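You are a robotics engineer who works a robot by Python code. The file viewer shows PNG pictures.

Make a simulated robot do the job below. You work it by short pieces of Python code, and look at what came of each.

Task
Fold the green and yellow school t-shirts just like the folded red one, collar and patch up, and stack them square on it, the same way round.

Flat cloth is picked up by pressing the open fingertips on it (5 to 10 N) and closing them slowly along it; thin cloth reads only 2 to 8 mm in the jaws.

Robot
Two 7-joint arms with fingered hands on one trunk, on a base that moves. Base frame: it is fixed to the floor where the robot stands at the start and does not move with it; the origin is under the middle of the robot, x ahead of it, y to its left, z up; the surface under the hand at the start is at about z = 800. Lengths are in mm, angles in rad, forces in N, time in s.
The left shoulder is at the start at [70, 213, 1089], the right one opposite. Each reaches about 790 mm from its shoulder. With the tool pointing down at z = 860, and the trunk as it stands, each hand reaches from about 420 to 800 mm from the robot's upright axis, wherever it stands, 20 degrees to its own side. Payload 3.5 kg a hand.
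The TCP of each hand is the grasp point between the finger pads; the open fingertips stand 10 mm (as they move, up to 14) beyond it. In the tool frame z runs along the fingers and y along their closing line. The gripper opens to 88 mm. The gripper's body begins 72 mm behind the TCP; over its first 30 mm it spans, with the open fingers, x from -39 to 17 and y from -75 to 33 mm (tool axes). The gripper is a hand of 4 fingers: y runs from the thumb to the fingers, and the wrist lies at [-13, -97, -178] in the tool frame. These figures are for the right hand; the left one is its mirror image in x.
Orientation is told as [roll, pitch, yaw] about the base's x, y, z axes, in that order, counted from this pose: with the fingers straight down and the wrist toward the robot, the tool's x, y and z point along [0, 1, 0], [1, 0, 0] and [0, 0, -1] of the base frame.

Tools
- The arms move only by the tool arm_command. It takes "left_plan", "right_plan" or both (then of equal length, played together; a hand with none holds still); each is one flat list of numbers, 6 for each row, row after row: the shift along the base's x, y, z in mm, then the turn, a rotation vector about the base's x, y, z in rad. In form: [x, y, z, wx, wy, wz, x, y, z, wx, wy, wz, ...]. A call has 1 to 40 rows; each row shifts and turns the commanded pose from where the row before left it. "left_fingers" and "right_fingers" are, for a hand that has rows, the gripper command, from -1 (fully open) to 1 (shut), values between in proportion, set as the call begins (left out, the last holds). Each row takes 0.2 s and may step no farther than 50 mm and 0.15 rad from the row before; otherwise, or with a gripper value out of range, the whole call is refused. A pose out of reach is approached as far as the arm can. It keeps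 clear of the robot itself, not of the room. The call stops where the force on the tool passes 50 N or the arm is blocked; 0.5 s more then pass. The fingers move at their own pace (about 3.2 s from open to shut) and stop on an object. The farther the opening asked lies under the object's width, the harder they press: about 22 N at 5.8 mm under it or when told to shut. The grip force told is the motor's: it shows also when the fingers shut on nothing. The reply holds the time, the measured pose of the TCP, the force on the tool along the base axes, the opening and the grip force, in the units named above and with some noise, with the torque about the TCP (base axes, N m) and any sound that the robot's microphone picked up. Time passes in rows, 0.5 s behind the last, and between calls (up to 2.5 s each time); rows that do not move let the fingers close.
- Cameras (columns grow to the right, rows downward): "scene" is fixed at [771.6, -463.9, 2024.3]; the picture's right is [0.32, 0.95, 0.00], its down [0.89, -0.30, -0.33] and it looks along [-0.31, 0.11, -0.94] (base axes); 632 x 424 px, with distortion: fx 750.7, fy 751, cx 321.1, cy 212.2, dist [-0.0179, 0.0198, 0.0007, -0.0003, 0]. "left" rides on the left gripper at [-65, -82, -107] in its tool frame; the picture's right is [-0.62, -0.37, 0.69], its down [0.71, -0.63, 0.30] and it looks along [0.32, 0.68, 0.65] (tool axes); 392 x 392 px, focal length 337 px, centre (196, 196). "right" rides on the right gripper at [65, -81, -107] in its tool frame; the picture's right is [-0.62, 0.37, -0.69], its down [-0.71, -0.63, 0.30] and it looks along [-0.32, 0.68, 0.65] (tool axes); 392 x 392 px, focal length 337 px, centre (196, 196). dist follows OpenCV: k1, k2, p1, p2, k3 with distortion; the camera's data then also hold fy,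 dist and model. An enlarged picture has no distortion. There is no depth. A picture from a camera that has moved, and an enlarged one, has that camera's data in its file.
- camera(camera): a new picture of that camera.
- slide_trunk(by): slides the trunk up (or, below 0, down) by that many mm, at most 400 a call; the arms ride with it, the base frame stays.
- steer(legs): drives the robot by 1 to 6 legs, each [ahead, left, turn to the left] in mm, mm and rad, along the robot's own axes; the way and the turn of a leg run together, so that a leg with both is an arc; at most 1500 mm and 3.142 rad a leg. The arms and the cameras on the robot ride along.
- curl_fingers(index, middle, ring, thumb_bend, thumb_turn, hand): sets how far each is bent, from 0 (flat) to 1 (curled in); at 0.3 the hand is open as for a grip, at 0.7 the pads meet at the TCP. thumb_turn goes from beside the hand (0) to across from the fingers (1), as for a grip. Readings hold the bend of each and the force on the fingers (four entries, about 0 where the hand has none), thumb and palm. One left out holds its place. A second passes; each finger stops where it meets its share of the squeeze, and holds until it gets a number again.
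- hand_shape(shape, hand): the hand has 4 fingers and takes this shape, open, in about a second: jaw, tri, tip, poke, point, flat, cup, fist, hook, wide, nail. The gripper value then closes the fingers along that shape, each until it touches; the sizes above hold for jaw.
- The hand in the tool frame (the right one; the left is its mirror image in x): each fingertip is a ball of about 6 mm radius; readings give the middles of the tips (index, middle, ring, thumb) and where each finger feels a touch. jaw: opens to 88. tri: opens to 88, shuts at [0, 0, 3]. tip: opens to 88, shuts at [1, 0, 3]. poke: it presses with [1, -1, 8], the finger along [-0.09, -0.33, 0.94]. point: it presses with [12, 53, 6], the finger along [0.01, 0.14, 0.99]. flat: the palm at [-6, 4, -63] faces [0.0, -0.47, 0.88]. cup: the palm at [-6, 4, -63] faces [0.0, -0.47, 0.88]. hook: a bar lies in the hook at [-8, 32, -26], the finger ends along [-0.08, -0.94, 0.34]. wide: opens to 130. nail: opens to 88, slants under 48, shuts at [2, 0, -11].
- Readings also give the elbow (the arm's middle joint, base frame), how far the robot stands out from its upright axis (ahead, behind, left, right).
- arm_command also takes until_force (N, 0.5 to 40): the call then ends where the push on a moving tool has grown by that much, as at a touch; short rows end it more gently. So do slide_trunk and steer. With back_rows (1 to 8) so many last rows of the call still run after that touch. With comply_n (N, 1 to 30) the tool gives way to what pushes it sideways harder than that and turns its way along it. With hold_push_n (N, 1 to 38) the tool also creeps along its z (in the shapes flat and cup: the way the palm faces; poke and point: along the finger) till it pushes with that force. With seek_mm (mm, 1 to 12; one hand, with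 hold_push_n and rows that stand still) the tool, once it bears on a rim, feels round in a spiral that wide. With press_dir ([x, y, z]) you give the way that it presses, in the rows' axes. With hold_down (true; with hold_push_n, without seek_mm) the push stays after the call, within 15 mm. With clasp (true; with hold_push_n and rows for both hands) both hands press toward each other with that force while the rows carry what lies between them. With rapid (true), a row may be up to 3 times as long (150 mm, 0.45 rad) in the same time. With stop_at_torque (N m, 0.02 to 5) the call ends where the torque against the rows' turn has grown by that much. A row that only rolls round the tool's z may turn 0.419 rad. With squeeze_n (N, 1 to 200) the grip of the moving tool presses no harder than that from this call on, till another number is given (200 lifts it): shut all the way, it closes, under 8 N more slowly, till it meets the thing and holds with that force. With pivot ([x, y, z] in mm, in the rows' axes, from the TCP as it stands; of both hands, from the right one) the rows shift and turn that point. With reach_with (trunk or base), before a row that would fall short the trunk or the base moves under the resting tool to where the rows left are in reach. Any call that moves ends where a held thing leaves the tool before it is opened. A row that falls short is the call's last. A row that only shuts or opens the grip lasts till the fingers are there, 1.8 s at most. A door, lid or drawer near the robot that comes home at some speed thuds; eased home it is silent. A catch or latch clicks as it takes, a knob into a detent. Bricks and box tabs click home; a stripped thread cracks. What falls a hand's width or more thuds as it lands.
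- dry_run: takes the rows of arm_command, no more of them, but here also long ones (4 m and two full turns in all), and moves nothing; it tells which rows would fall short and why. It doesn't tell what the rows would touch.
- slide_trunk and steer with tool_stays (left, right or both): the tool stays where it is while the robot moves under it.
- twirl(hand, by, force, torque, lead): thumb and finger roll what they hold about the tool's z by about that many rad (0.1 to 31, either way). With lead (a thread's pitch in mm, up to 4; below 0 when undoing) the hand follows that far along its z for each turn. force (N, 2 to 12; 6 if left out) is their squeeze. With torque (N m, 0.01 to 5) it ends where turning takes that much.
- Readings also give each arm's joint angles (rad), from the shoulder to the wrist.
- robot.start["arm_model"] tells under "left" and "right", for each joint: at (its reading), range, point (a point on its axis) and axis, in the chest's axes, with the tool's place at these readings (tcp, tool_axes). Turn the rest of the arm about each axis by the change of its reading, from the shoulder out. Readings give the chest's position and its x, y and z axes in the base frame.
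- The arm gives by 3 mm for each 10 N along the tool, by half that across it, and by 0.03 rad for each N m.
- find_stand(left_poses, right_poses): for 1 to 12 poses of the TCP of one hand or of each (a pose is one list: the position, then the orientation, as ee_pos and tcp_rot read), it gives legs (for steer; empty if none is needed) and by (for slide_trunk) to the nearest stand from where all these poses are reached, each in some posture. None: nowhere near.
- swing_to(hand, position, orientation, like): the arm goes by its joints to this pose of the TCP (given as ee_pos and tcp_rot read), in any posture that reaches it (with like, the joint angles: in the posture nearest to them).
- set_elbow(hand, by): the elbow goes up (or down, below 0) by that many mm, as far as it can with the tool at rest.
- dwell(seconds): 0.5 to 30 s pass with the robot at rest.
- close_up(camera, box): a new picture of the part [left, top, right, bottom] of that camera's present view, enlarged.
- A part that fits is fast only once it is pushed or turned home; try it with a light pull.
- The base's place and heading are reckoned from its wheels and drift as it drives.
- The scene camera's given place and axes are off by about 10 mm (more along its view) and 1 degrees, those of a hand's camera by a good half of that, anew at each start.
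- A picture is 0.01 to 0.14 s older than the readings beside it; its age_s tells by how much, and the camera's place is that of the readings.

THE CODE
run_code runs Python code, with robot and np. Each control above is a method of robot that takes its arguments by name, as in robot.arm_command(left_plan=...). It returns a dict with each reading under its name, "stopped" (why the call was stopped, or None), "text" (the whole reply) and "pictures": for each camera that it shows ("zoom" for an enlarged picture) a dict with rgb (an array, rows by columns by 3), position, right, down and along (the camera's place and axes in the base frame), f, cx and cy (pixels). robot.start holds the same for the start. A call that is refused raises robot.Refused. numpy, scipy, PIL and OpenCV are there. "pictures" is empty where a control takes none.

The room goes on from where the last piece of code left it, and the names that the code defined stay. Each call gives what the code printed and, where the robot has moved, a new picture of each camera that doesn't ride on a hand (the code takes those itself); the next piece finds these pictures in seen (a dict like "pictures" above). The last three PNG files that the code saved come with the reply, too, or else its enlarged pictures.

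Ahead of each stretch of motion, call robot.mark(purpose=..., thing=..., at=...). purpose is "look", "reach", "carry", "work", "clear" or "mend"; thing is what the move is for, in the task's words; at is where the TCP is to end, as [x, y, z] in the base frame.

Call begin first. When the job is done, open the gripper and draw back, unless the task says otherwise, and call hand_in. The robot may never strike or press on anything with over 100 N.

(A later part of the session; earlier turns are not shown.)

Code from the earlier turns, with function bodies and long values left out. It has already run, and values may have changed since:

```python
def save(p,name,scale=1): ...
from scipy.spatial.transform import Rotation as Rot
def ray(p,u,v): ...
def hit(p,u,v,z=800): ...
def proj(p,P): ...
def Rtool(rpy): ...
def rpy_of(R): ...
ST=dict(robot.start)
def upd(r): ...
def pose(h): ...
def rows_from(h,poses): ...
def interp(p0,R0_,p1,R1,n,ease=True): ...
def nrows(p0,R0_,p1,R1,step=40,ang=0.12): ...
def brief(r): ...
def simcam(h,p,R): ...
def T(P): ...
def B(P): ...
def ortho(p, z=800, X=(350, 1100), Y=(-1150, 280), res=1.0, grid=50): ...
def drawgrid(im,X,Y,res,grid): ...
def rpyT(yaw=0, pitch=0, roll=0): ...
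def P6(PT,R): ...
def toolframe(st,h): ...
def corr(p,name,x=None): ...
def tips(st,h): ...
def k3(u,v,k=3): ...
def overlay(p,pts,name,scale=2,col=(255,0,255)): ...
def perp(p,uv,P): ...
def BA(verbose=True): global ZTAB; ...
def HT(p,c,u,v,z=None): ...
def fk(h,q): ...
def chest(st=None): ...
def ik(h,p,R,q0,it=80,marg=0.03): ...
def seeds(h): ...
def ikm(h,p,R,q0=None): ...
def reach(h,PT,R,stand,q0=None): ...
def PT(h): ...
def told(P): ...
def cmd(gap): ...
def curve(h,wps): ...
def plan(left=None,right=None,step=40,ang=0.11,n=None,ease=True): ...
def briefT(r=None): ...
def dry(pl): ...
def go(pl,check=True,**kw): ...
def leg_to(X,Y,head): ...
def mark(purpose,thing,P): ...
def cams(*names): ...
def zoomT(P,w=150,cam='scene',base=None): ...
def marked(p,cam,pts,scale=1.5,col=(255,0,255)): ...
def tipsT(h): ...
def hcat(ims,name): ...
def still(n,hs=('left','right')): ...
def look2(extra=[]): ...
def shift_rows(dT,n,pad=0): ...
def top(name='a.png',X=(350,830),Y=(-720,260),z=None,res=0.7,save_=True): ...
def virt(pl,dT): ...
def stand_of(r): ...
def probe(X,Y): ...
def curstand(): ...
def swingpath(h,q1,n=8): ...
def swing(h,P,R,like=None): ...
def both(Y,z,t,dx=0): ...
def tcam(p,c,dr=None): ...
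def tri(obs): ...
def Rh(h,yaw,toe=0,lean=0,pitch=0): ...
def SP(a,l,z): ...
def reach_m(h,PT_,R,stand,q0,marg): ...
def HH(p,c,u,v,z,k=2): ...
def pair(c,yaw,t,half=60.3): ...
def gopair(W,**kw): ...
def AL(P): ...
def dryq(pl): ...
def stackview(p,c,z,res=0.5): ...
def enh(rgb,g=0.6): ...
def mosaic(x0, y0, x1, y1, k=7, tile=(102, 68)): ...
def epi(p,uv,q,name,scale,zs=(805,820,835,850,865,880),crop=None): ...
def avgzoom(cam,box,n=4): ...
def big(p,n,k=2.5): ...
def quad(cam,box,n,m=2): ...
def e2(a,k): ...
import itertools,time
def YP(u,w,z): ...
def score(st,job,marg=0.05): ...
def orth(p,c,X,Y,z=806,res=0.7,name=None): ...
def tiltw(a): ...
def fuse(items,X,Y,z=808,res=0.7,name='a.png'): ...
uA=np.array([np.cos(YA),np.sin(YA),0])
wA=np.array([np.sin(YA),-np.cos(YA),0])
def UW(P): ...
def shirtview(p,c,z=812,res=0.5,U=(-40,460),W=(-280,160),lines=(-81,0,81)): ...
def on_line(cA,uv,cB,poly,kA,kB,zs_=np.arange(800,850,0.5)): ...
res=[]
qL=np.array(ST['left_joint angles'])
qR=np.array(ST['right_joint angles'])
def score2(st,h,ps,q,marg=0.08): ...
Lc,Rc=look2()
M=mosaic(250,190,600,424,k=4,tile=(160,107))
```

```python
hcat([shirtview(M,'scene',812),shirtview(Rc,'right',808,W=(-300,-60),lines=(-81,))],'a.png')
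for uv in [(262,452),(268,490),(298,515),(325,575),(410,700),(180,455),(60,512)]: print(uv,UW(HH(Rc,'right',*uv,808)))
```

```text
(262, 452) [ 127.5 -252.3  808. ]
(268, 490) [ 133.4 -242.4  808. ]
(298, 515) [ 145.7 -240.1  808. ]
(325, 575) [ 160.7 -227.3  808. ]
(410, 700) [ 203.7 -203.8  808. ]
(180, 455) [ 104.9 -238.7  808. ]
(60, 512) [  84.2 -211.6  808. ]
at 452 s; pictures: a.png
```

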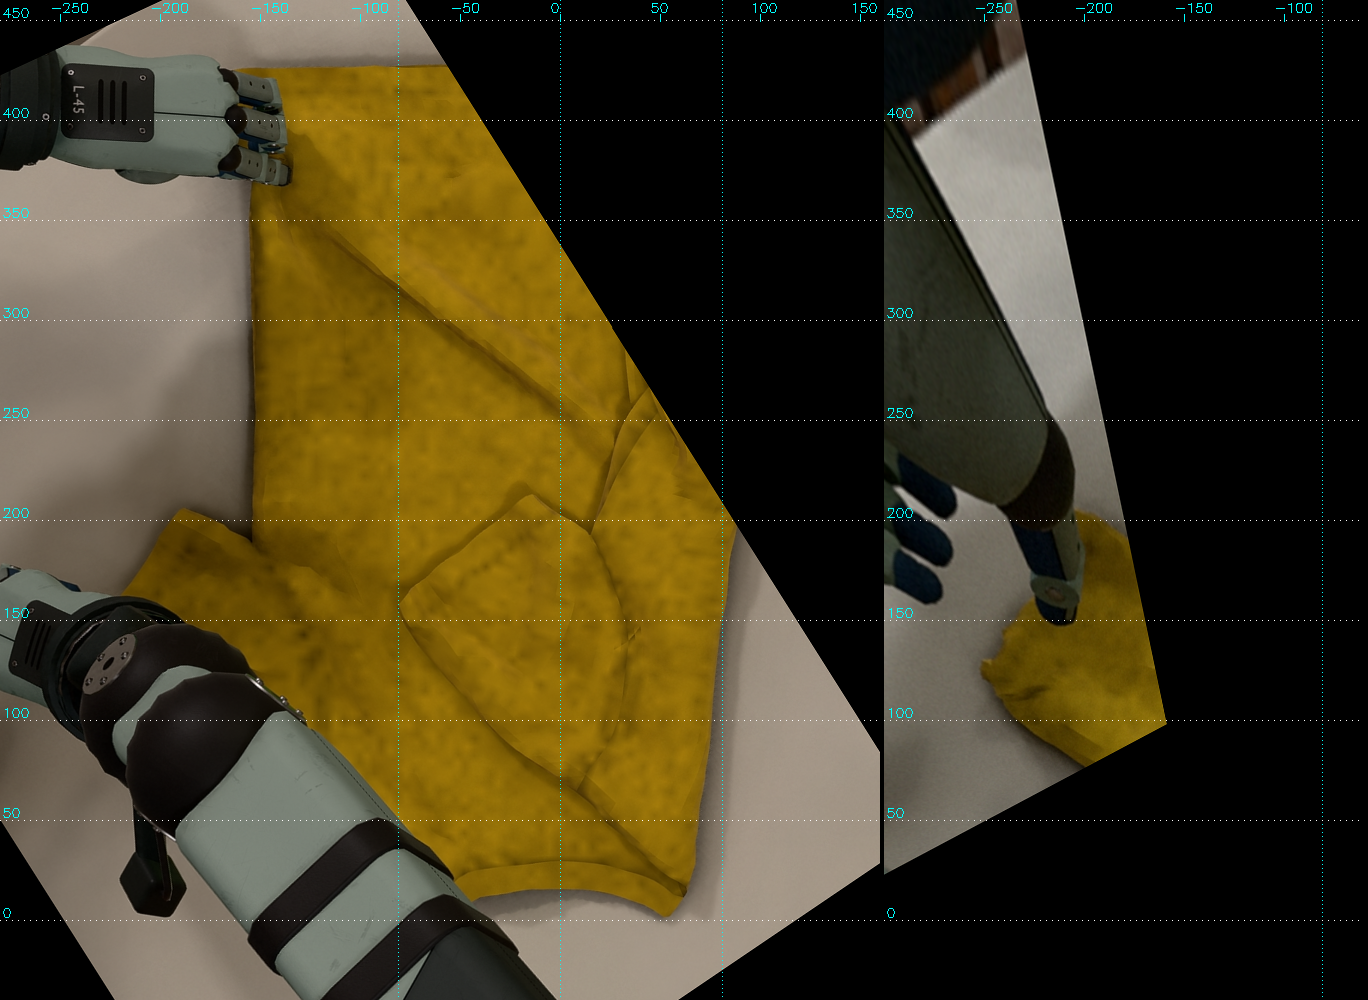

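```python
Lc,Rc=look2()
```

```text
at 452 s; pictures: b.png
```

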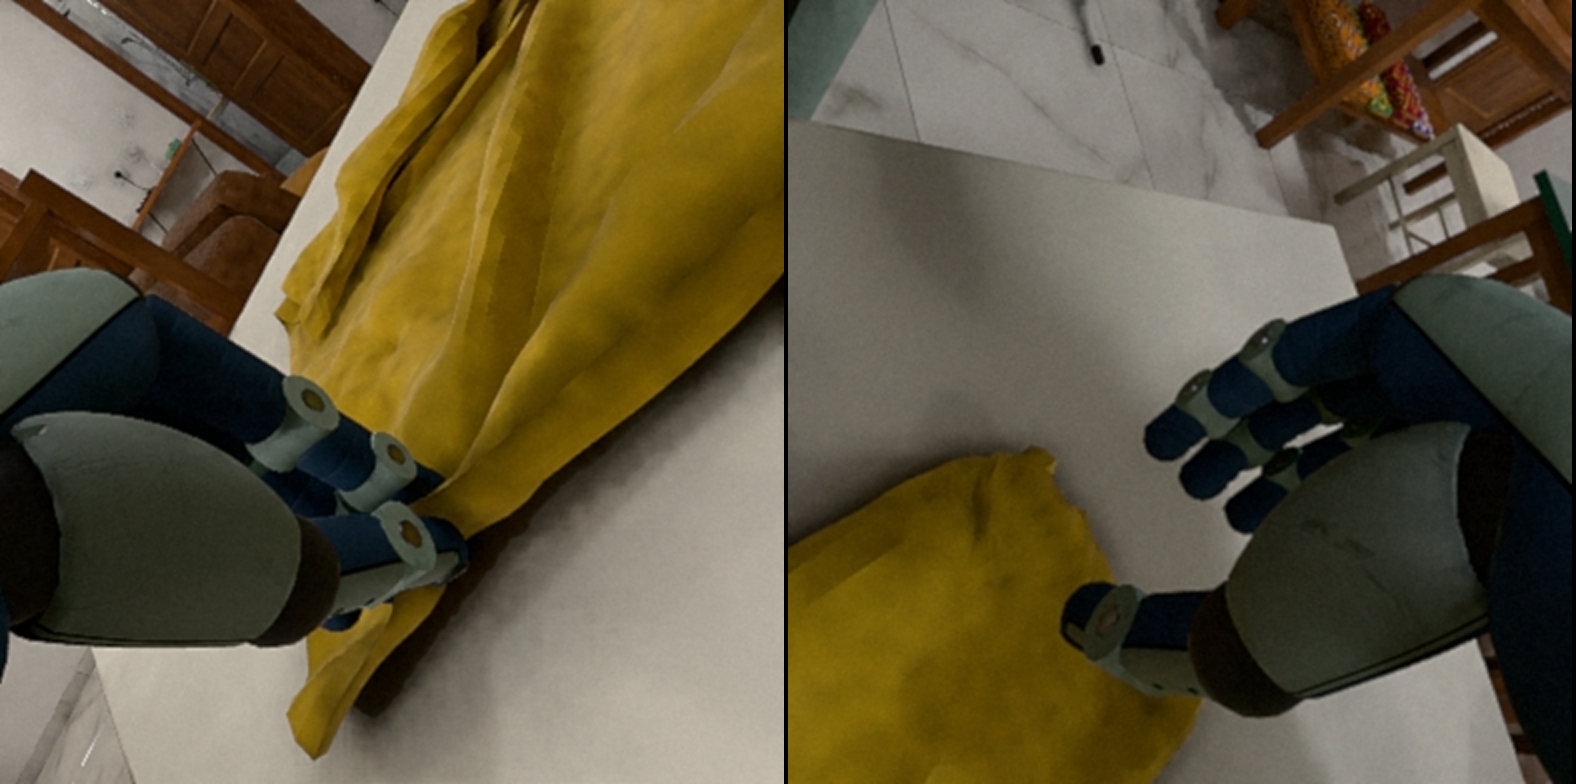

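```python
from PIL import Image
briefT()
print(UW(PT('left')),UW(PT('right')))
S=robot.camera(camera='scene')['pictures']['scene']
im=shirtview(S,'scene',z=808,res=0.6,U=(-60,470),W=(-290,170))
im2=shirtview(Rc,'right',z=806,res=0.6,U=(-60,470),W=(-290,170))
Image.fromarray(np.hstack([im,im2])).save('a.png')
print(tipsT('right'))
print([UW(p) for p in tipsT('right')])
Image.fromarray(S['rgb']).resize((1264,848)).save('c.png')
```

```text
t 452.2 stopped None base [261. -48.] 0.047 chest z 1171.0
  left [686.8 137.1 819.9] rpy [ 0.01 -0.3  -0.63] F [-0.1 -0.1 -0.4] gap 0.0 g 9.5 ff [0.1, 0.0, 0.0, 0.1, 0.0, 0.0] q [ 1.56  1.09  0.74  2.14 -0.22  0.41 -1.81]
  right [485.9 -22.7 862.3] rpy [0.01 0.   2.25] F [-0.2 -0.1  0.2] gap 32.7 g 0.1 ff [0.0, 0.0, 0.0, 0.1, 0.1, 0.1] q [ 1.67  0.38  1.13  2.26  0.6  -0.07 -1.98]
[ 380.3 -150.5  819.9] [ 132.9 -219.1  862.3]
[[ 4.67847502e+02 -7.71207298e+00  8.58054071e+02]
 [ 4.78813929e+02  5.27312376e-01  8.59587045e+02]
 [ 4.89371566e+02  9.59754727e+00  8.62116301e+02]
 [ 5.00130044e+02 -4.01137857e+01  8.59467049e+02]]
[array([ 134.4, -242.5,  858.1]), array([ 147.5, -238.5,  859.6]), array([ 161.1, -235.2,  862.1]), array([ 127.2, -197.3,  859.5])]
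at 452 s; pictures: a.png, c.png
```

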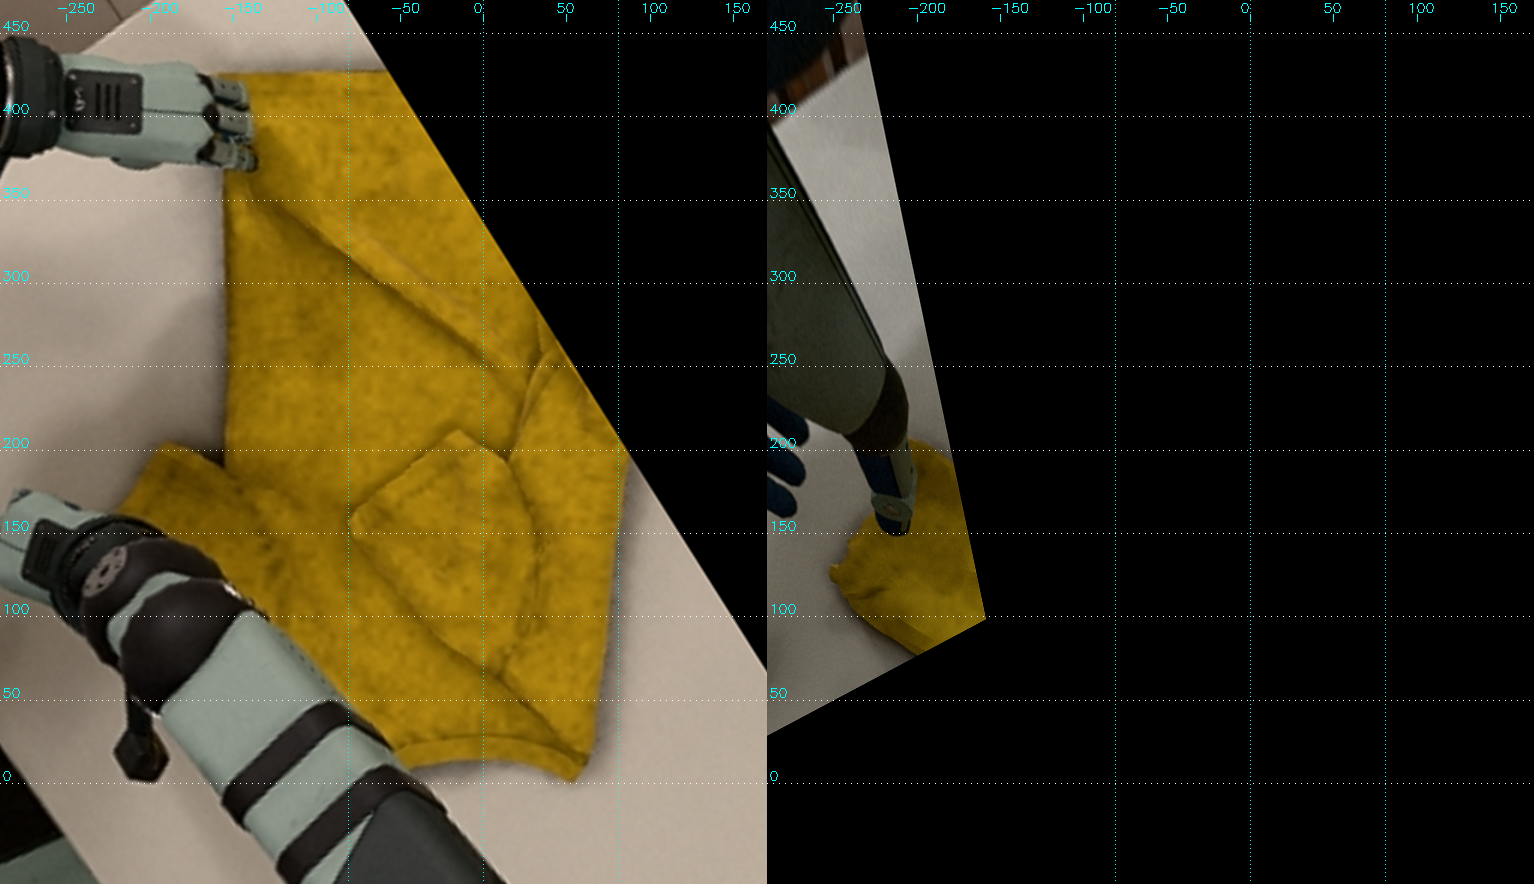

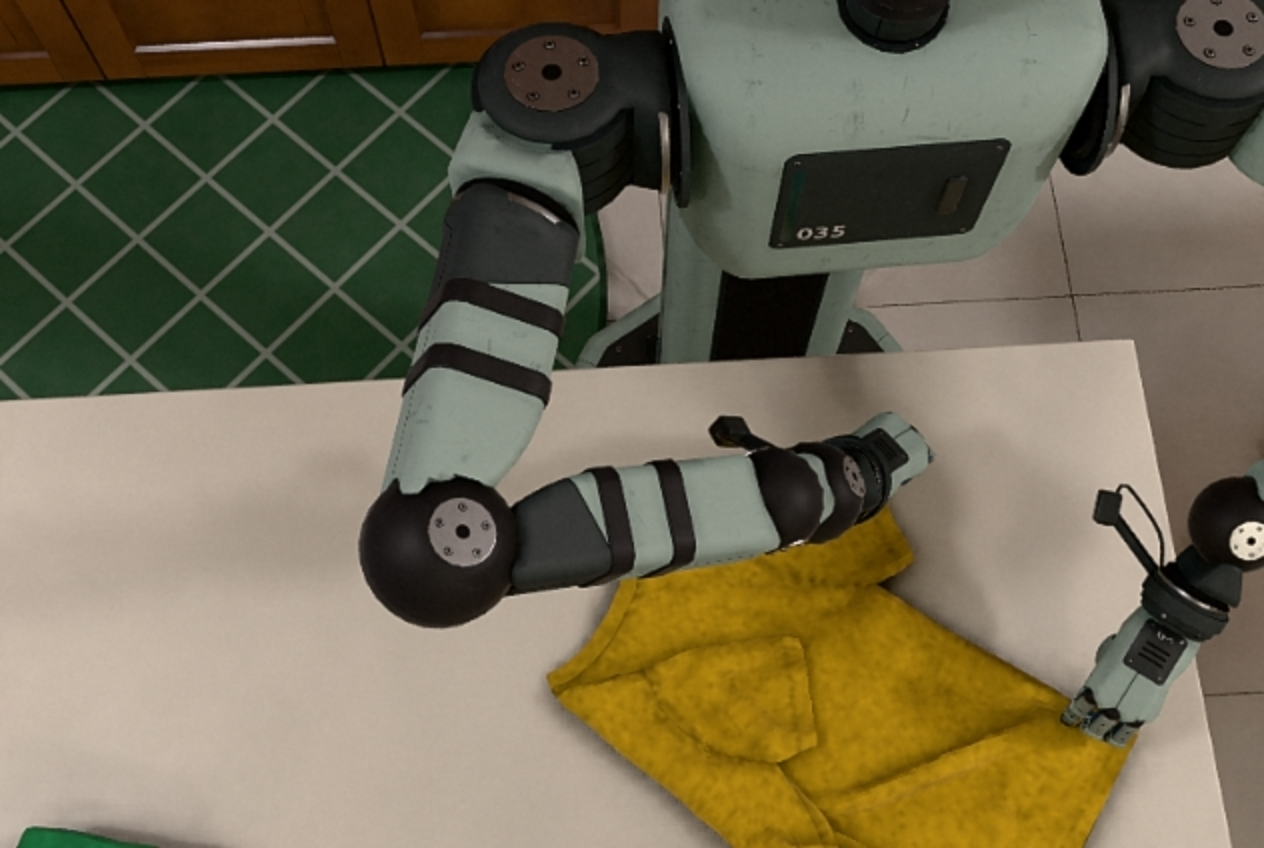

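```python
P=YP(131,-229,819)
mark('reach','yellow t-shirt sleeve',P)
go(plan(right=[(YP(131,-228,842),None),(P,None)],step=18))
r=go(still(6,('right',)),check=False,hold_push_n=7)
print([UW(p) for p in tipsT('right')])
Lc,Rc=look2()
```

```text
t 453.2 stopped None base [261. -48.] 0.049 chest z 1172.7
  left [687.  136.7 820.4] rpy [ 0.01 -0.3  -0.63] F [-0.  -0.2 -0.6] gap 0.0 g 9.3 ff [0.1, 0.0, 0.1, 0.1, 0.1, 0.0] q [ 1.55  1.09  0.74  2.13 -0.23  0.41 -1.82]
  right [477.1 -18.7 819. ] rpy [0.   0.   2.25] F [-0.2  0.1  0.6] gap 32.7 g 0.0 ff [0.0, 0.0, 0.1, 0.1, 0.0, 0.0] q [ 1.54  0.34  1.07  2.19  0.58  0.02 -2.09]
t 454.6 stopped None base [261. -48.] 0.047 chest z 1172.8
  left [686.7 136.9 819.9] rpy [ 0.01 -0.3  -0.63] F [ 0.1  0.4 -0.7] gap 0.0 g 10.0 ff [0.1, 0.0, 0.0, 0.0, 0.0, 0.0] q [ 1.55  1.08  0.74  2.13 -0.23  0.41 -1.82]
  right [476.8 -18.5 811.5] rpy [0.   0.   2.25] F [-0.3 -0.1  7.4] gap 33.4 g 0.0 ff [0.1, 0.1, 0.0, 0.0, 0.0, 0.0] q [ 1.52  0.33  1.05  2.17  0.56  0.03 -2.1 ]
[array([ 132.6, -252.3,  807.2]), array([ 145.7, -248.2,  808.8]), array([ 159.2, -245. ,  811.3]), array([ 125.6, -208.1,  809.5])]
at 455 s; pictures: scene, b.png
```

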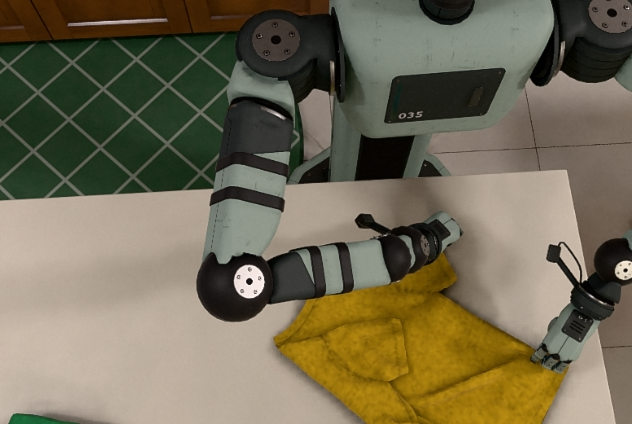

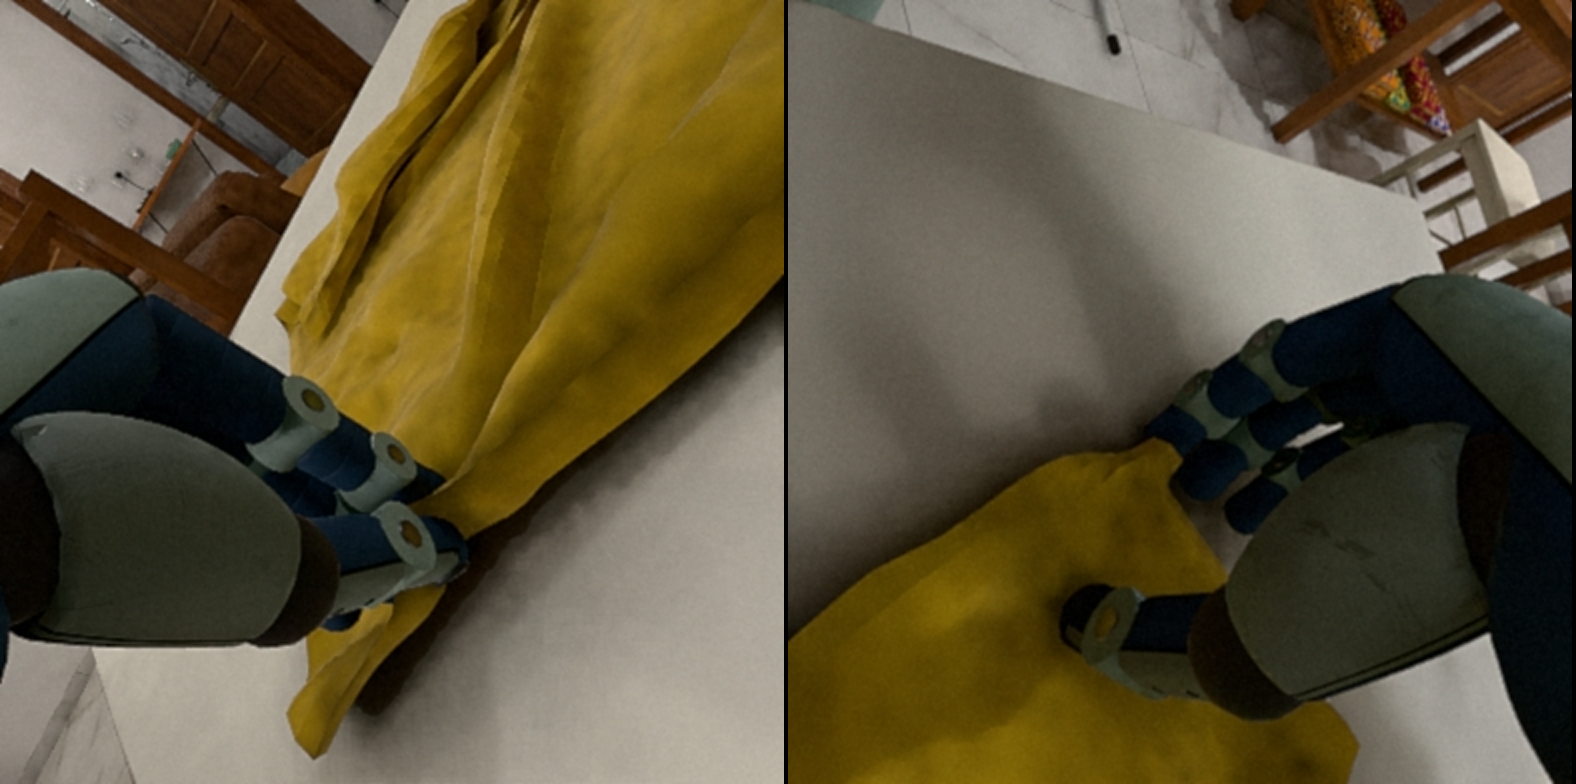

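```python
d=(-0.16*uA+0.99*wA)*9
r=go({'right_plan':shift_rows(d,5,5)},check=False,hold_push_n=7,right_fingers=1)
print(UW(PT('right')))
Lc,Rc=look2()
```

```text
t 457.1 stopped None base [261. -48.] 0.049 chest z 1172.8
  left [686.9 136.6 820.2] rpy [ 0.01 -0.3  -0.63] F [ 0.1 -0.1 -0.5] gap 0.0 g 9.8 ff [0.1, 0.0, 0.1, 0.0, 0.0, 0.0] q [ 1.55  1.09  0.74  2.13 -0.23  0.41 -1.82]
  right [483.2 -25.2 811.4] rpy [0.   0.   2.25] F [ 0.6 -0.7  6.2] gap 0.0 g 21.9 ff [0.0, 0.1, 0.1, 0.0, 0.0, 0.1] q [ 1.53  0.36  1.04  2.17  0.56  0.   -2.12]
[ 129.3 -219.8  811.4]
at 457 s; pictures: scene, b.png
```

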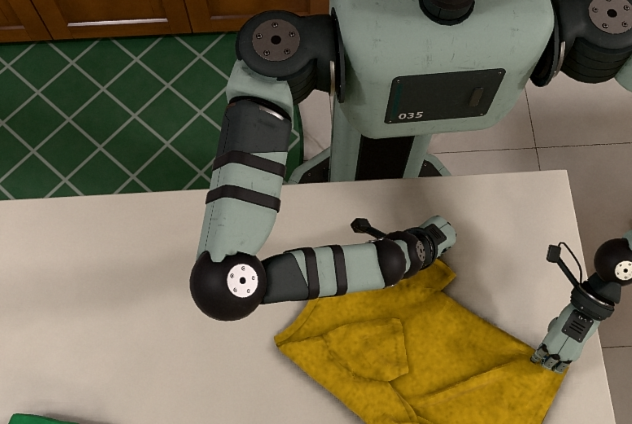

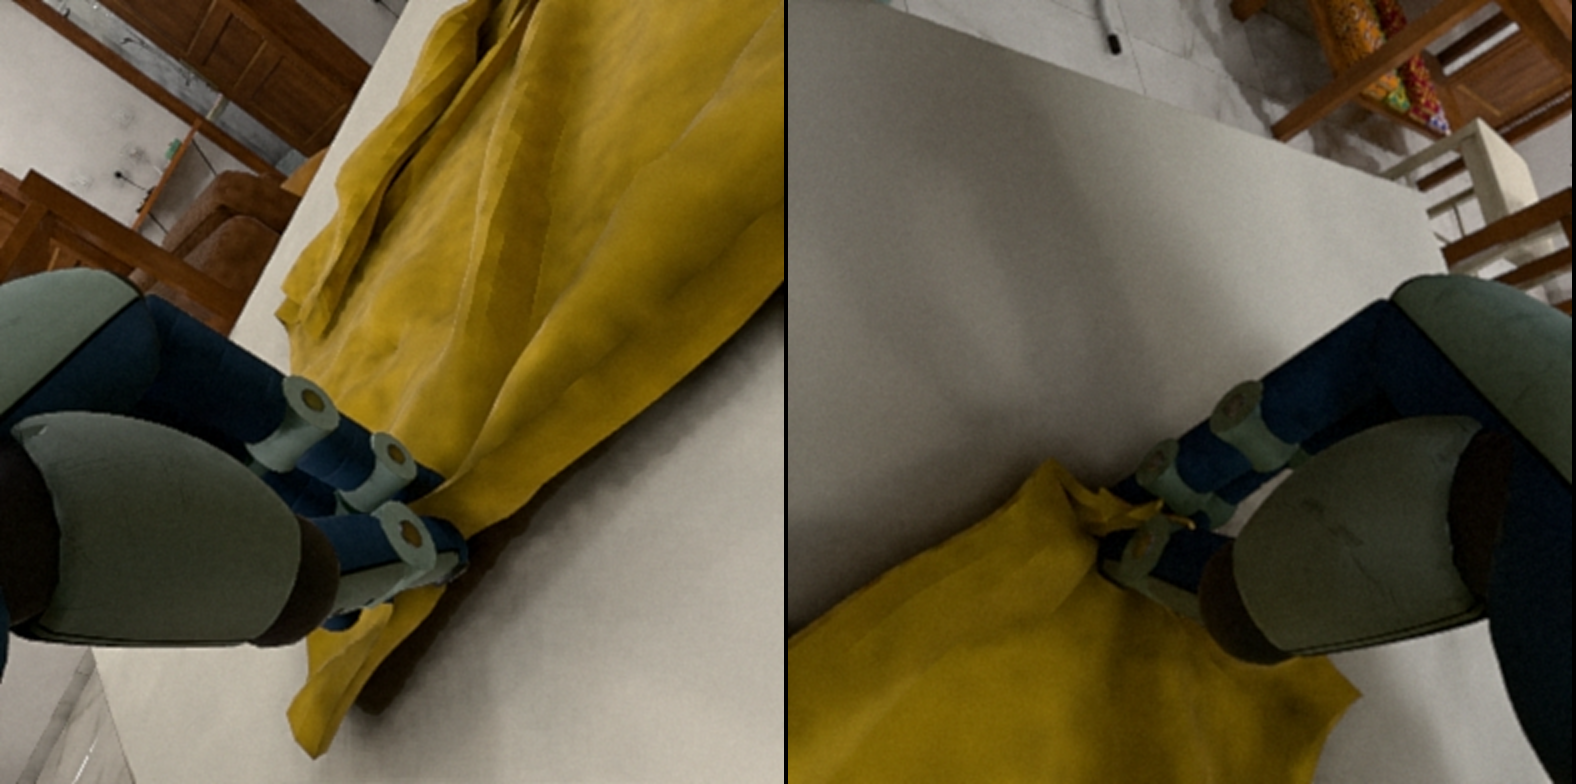

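```python
RL=lambda a: tiltw(a)@rpyT(-0.63)
RR=lambda a: tiltw(a)@rpyT(2.2)
L=[(YP(380,-143,840),RL(-0.2)),(YP(380,-120,860),RL(-0.05)),(YP(380,-88,866),RL(0.2)),(YP(380,-66,858),RL(0.35))]
R=[(YP(129,-208,848),RR(0)),(YP(128,-165,888),RR(0.05)),(YP(128,-100,906),RR(0.15)),(YP(128,-45,890),RR(0.22))]
pl=plan(left=L,right=R,step=20,ang=0.08)
print(len(pl['left_plan'])//6, dry(pl))
L2=L+[(YP(380,-40,832),RL(0.55))];R2=R+[(YP(128,18,836),RR(0.3))]
print(dry(plan(left=L2,right=R2,step=20,ang=0.08)))
```

```text
13 True
True
at 457 s; pictures: scene
```

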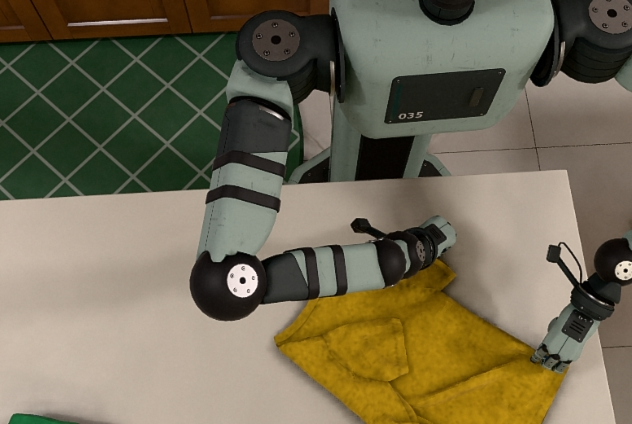

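```python
mark('work','yellow t-shirt near side',YP(128,-45,890))
r=go(pl,check=False)
Lc,Rc=look2()
S=robot.camera(camera='scene')['pictures']['scene']
im=shirtview(S,'scene',z=812,res=0.6,U=(-60,470),W=(-290,170))
Image.fromarray(im).save('a.png')
```

```text
t 461.1 stopped None base [261. -48.] 0.047 chest z 1171.5
  left [754.7  87.6 857.4] rpy [-0.    0.34 -0.63] F [-0.3 -0.1  0. ] gap 0.0 g 9.4 ff [0.1, 0.0, 0.0, 0.0, 0.1, 0.0] q [ 1.88  0.4   0.88  1.65  0.73 -0.07 -0.98]
  right [ 623.8 -129.4  888.1] rpy [ 0.07 -0.21  2.2 ] F [-0.1  0.1  0.5] gap 0.0 g 21.8 ff [0.0, 0.0, 0.0, 0.0, 0.0, 0.0] q [ 1.78  0.7   0.99  1.82  0.63 -0.8  -2.41]
at 461 s; pictures: scene, b.png, a.png
```

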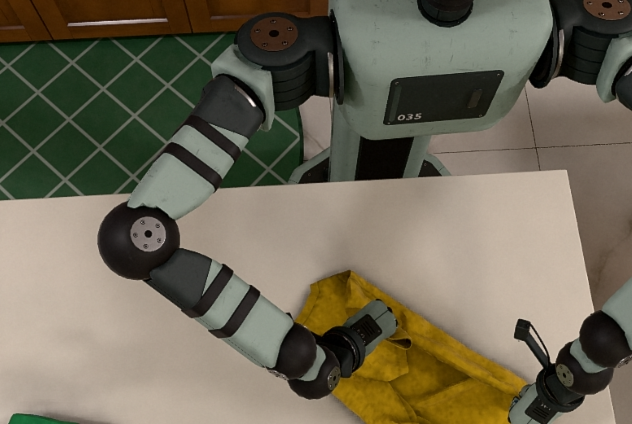

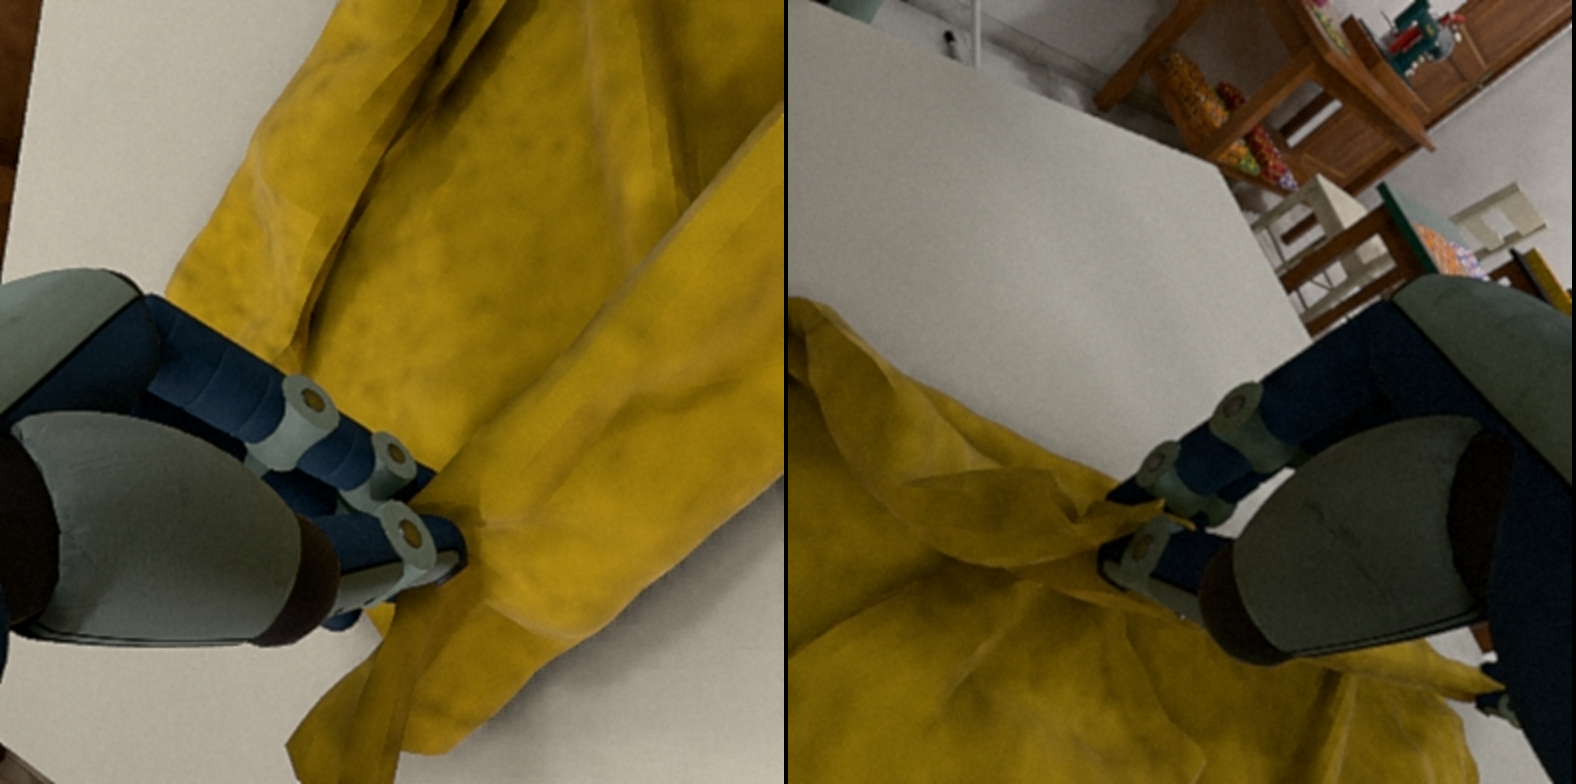

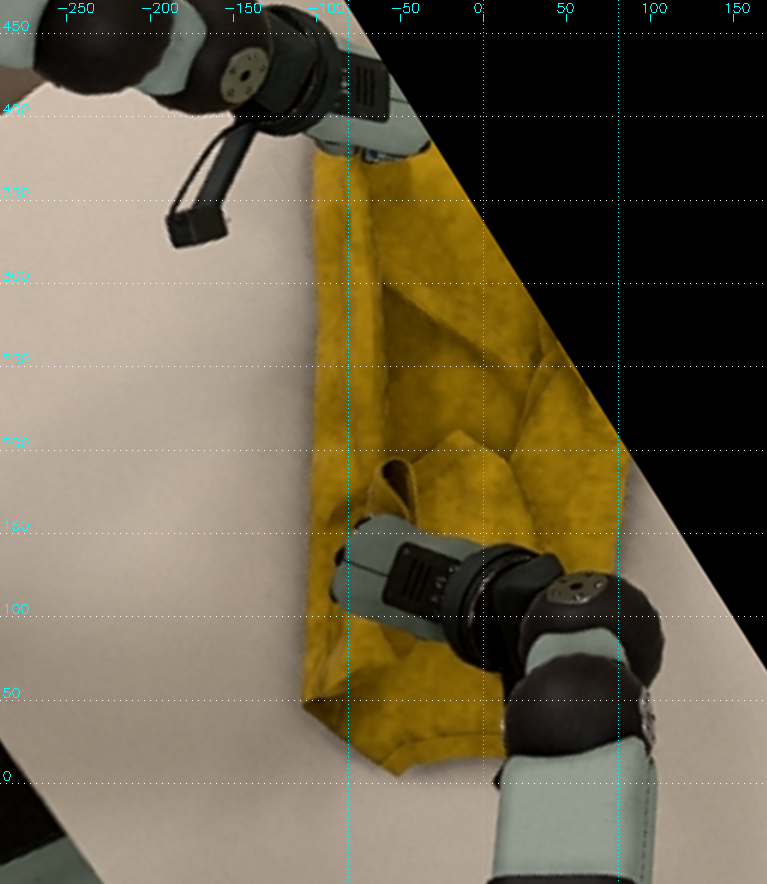

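```python
L=[(YP(380,-48,848),RL(0.45)),(YP(380,-35,836),RL(0.55))]
R=[(YP(128,-12,868),RR(0.27)),(YP(128,14,843),RR(0.3))]
mark('work','yellow t-shirt near side',YP(128,14,843))
r=go(plan(left=L,right=R,step=14,ang=0.06))
Lc,Rc=look2()
S=robot.camera(camera='scene')['pictures']['scene']
im=shirtview(S,'scene',z=812,res=0.6,U=(-60,470),W=(-200,170))
im2=shirtview(Lc,'left',z=812,res=0.6,U=(-60,470),W=(-200,170))
Image.fromarray(np.hstack([im,im2])).save('a.png')
```

```text
t 463.6 stopped None base [261. -48.] 0.049 chest z 1171.4
  left [780.7  68.3 836.2] rpy [ 0.    0.55 -0.63] F [-0.6  0.2  0.1] gap 0.0 g 9.9 ff [0.0, 0.0, 0.0, 0.0, 0.0, 0.1] q [ 1.78  0.1   0.82  1.21  0.84 -0.38 -1.03]
  right [ 672.1 -163.6  843.8] rpy [ 0.09 -0.28  2.19] F [-0.1  0.2  0.4] gap 0.0 g 21.5 ff [0.0, 0.0, 0.1, 0.1, 0.1, 0.0] q [ 1.68  0.58  0.86  1.44  0.57 -1.06 -2.59]
at 464 s; pictures: scene, b.png, a.png
```

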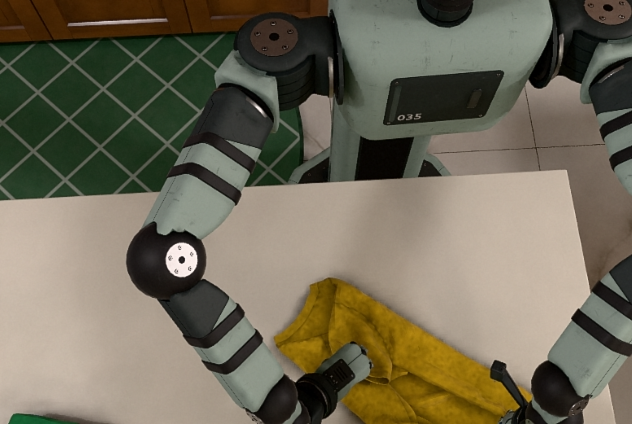

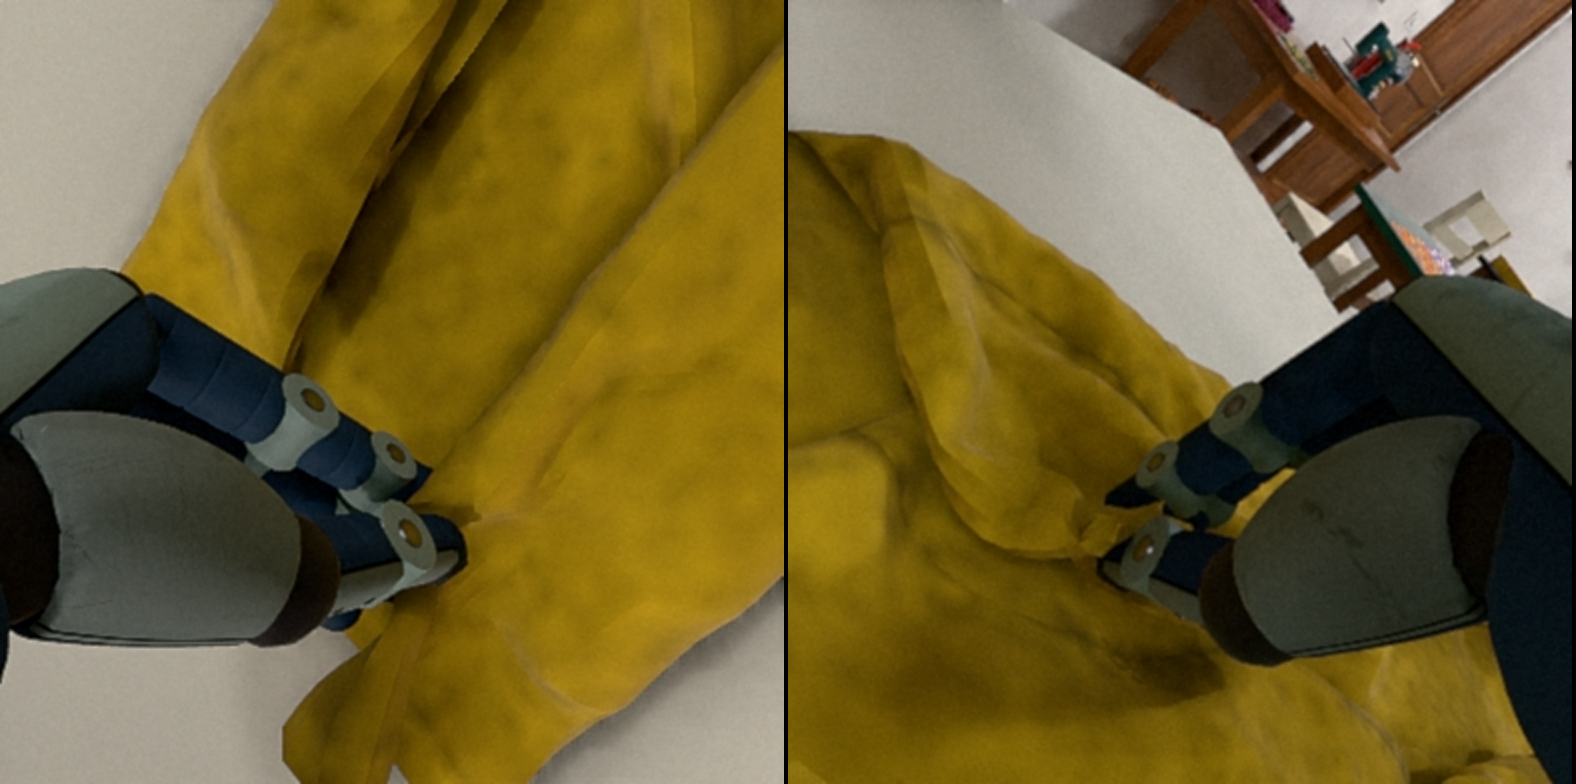

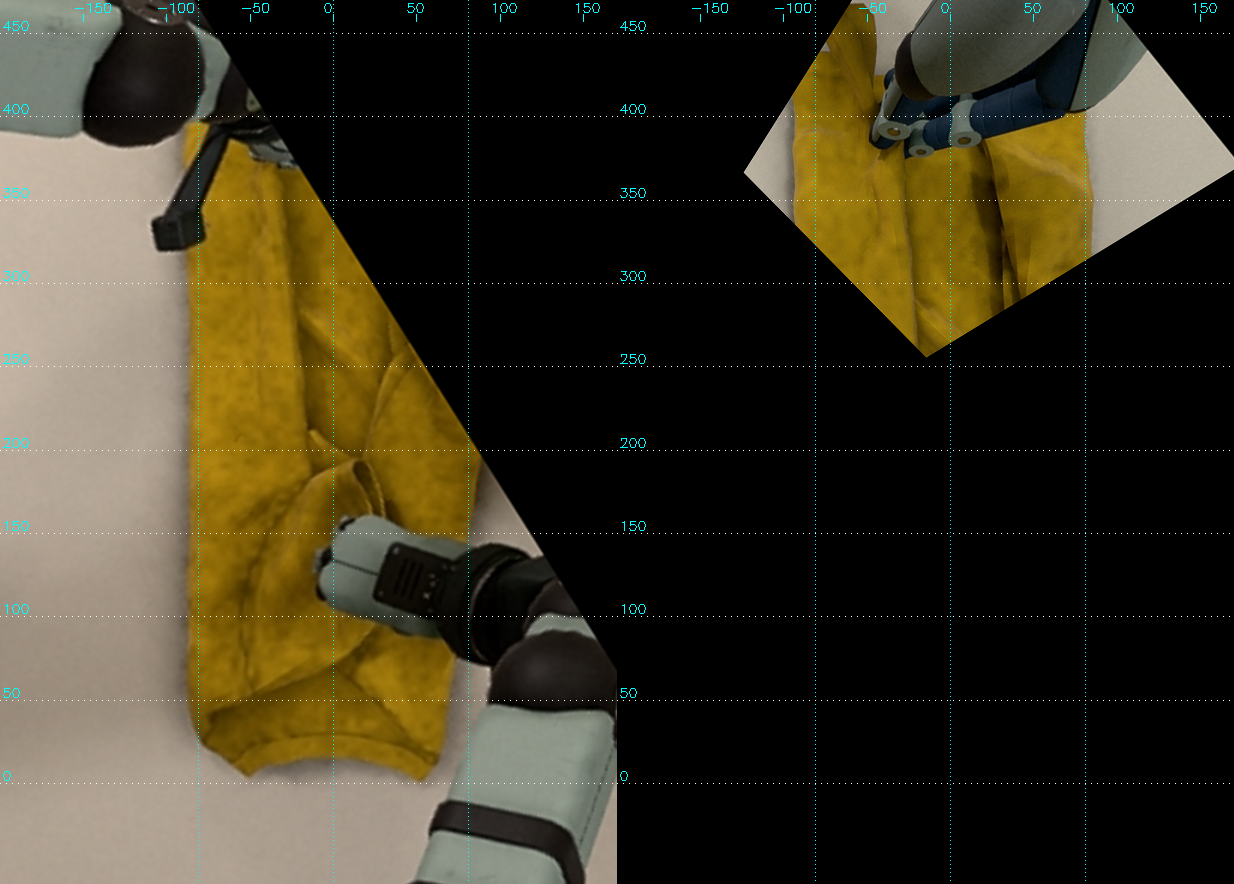

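```python
go(plan(left=[(YP(380,-33,829),None)],right=[(YP(128,18,835),None)],step=6,ease=False))
mark('clear','yellow t-shirt near side',YP(128,40,860))
go({'left_plan':shift_rows(wA*14,6,1),'right_plan':shift_rows(wA*16,6,1)},check=False,left_fingers=cmd(30),right_fingers=cmd(30))
Lc,Rc=look2()
```

```text
t 464.7 stopped None base [261. -48.] 0.049 chest z 1171.4
  left [781.4  67.9 828.5] rpy [ 0.    0.55 -0.63] F [-0.6 -0.3  0.3] gap 0.0 g 9.5 ff [0.1, 0.0, 0.0, 0.1, 0.0, 0.0] q [ 1.76  0.09  0.81  1.19  0.83 -0.38 -1.04]
  right [ 674.7 -165.3  834.6] rpy [ 0.09 -0.28  2.19] F [0.2 0.3 0.7] gap 0.0 g 21.8 ff [0.0, 0.0, 0.1, 0.0, 0.0, 0.0] q [ 1.66  0.57  0.85  1.41  0.56 -1.07 -2.6 ]
t 466.6 stopped None base [261. -48.] 0.049 chest z 1171.4
  left [792.2  59.8 829. ] rpy [ 0.    0.55 -0.63] F [-0.2  0.3  0.1] gap 30.4 g 0.0 ff [0.0, 0.0, 0.0, 0.0, 0.0, 0.0] q [ 1.74  0.04  0.8   1.1   0.83 -0.43 -1.05]
  right [ 687.7 -175.1  834.8] rpy [ 0.09 -0.28  2.19] F [-0.1  0.4  0.7] gap 31.5 g 0.1 ff [0.0, 0.0, 0.1, 0.0, 0.0, 0.0] q [ 1.66  0.55  0.81  1.34  0.55 -1.13 -2.62]
at 467 s; pictures: scene, b.png
```

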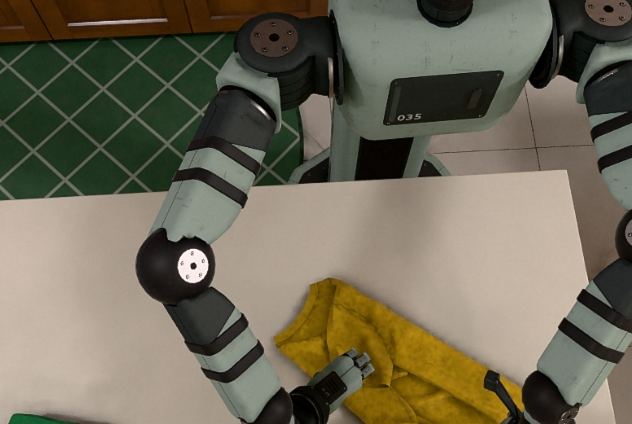

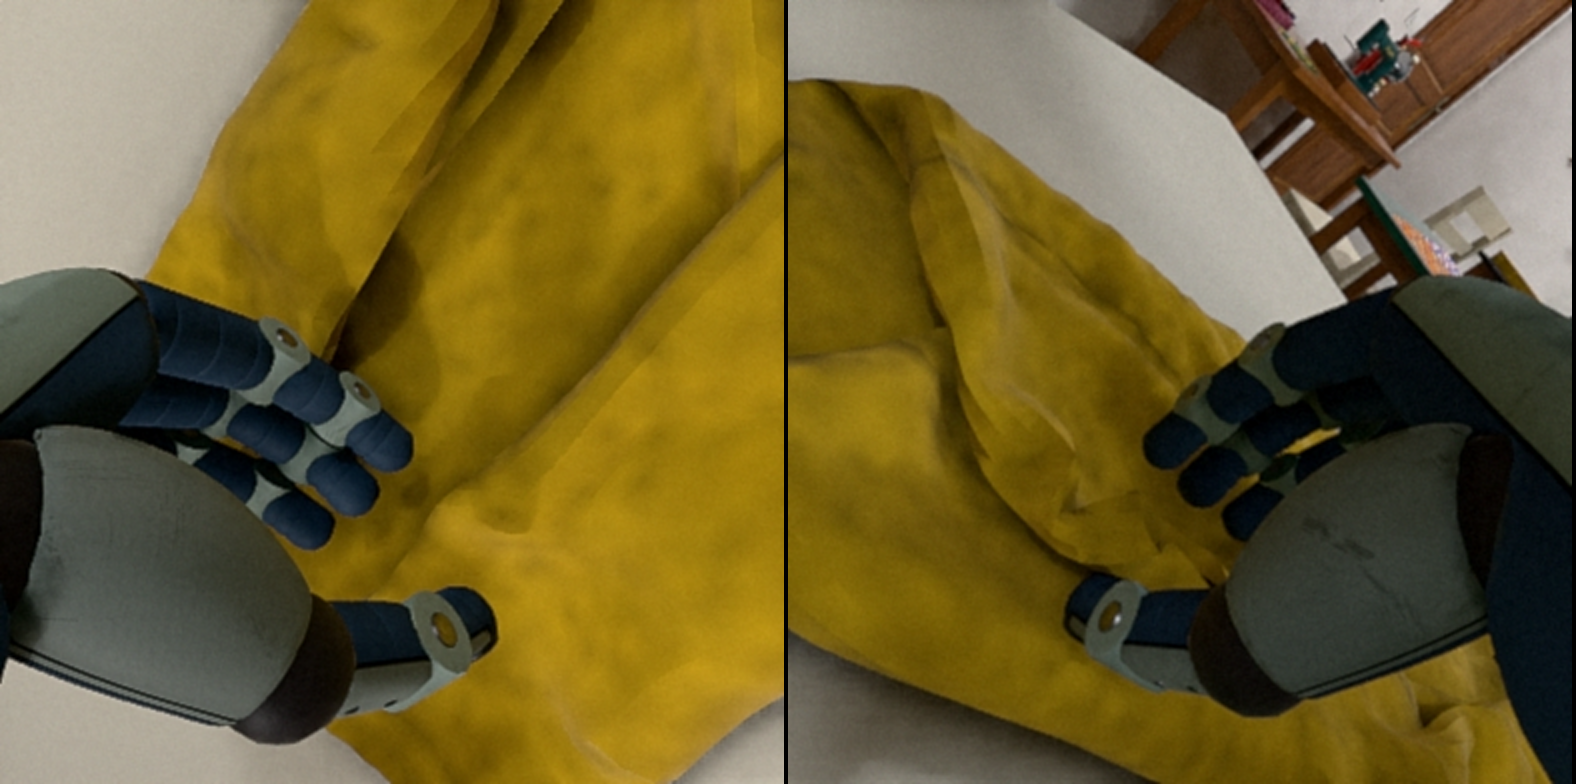

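```python
import time
ya=np.radians(54)
def tiltu(a): return Rot.from_rotvec(B(wA)*a).as_matrix()
print((tiltu(0.3)@rpyT(ya))[:,2]@B(uA))
def jobs(cfg):
    yl,yr=(ya-np.pi,ya) if cfg=='A' else (ya,ya+np.pi)
    path=[(412,812,0.0),(330,900,0.0),(220,950,0.1),(120,920,0.3),(42,848,0.4),(205,815,0.0),(160,960,0.2),(110,1090,0.3)]
    sg=np.sign((tiltu(0.3)@rpyT(ya))[:,2]@B(uA))
    return {'left':[(YP(u,-66,z),tiltu(sg*t)@rpyT(yl)) for u,z,t in path],'right':[(YP(u,54,z),tiltu(sg*t)@rpyT(yr)) for u,z,t in path]}
t0=time.time()
for cfg,sts in (('A',[(261,-48,0.05),(261,-100,0.1),(280,-200,0.2),(320,-300,0.3),(340,-380,0.4),(350,-440,0.5)]),('B',[(340,-380,1.1),(370,-420,1.2),(350,-440,1.3),(300,-300,1.0),(261,-200,0.8)])):
    for s in sts:
        print(cfg,s,score(s+(1170,),jobs(cfg)),round(time.time()-t0))
```

```text
0.2955202066613396
A (261, -48, 0.05) [0.0, 0.0, 0.0, 0.0, 0.0, 0.0, 0.0, 0.0, 0.0, 0.0, 0.0, 0.0, 0.0, 0.0, 0.0, 0.0] 0
A (261, -100, 0.1) [0.0, 0.0, 0.0, 0.0, 0.0, 0.0, 0.0, 0.0, 0.0, 0.0, 0.0, 0.0, 0.0, 0.0, 0.0, 0.0] 0
A (280, -200, 0.2) [0.0, 0.0, 0.0, 0.0, 0.0, 0.0, 0.0, 0.0, 2.0, 0.0, 0.0, 0.0, 0.0, 0.0, 0.0, 0.0] 0
A (320, -300, 0.3) [13.0, 0.0, 0.0, 0.0, 0.0, 0.0, 0.0, 0.0, 23.0, 0.0, 0.0, 0.0, 0.0, 0.0, 0.0, 3.0] 0
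A (340, -380, 0.4) [46.0, 0.0, 0.0, 0.0, 0.0, 0.0, 0.0, 0.0, 46.0, 0.0, 0.0, 0.0, 0.0, 0.0, 0.0, 0.0] 0
A (350, -440, 0.5) [82.0, 6.0, 0.0, 0.0, 0.0, 0.0, 0.0, 0.0, 62.0, 0.0, 0.0, 0.0, 0.0, 0.0, 0.0, 0.0] 1
B (340, -380, 1.1) [30.0, 0.0, 0.0, 0.0, 16.0, 0.0, 0.0, 0.0, 68.0, 0.0, 0.0, 0.0, 5.0, 0.0, 0.0, 0.0] 1
B (370, -420, 1.2) [44.0, 0.0, 0.0, 0.0, 0.0, 0.0, 0.0, 0.0, 67.0, 0.0, 0.0, 0.0, 2.0, 0.0, 0.0, 0.0] 1
B (350, -440, 1.3) [87.0, 30.0, 0.0, 0.0, 0.0, 0.0, 0.0, 0.0, 74.0, 0.0, 0.0, 0.0, 0.0, 0.0, 0.0, 0.0] 2
B (300, -300, 1.0) [26.0, 0.0, 0.0, 23.0, 5.0, 7.0, 38.0, 25.0, 52.0, 0.0, 0.0, 0.0, 15.0, 0.0, 0.0, 0.0] 2
B (261, -200, 0.8) [7.0, 0.0, 20.0, 51.0, 60.0, 0.0, 47.0, 63.0, 47.0, 0.0, 0.0, 0.0, 4.0, 0.0, 0.0, 0.0] 3
at 467 s; pictures: none, as the robot has not moved
```

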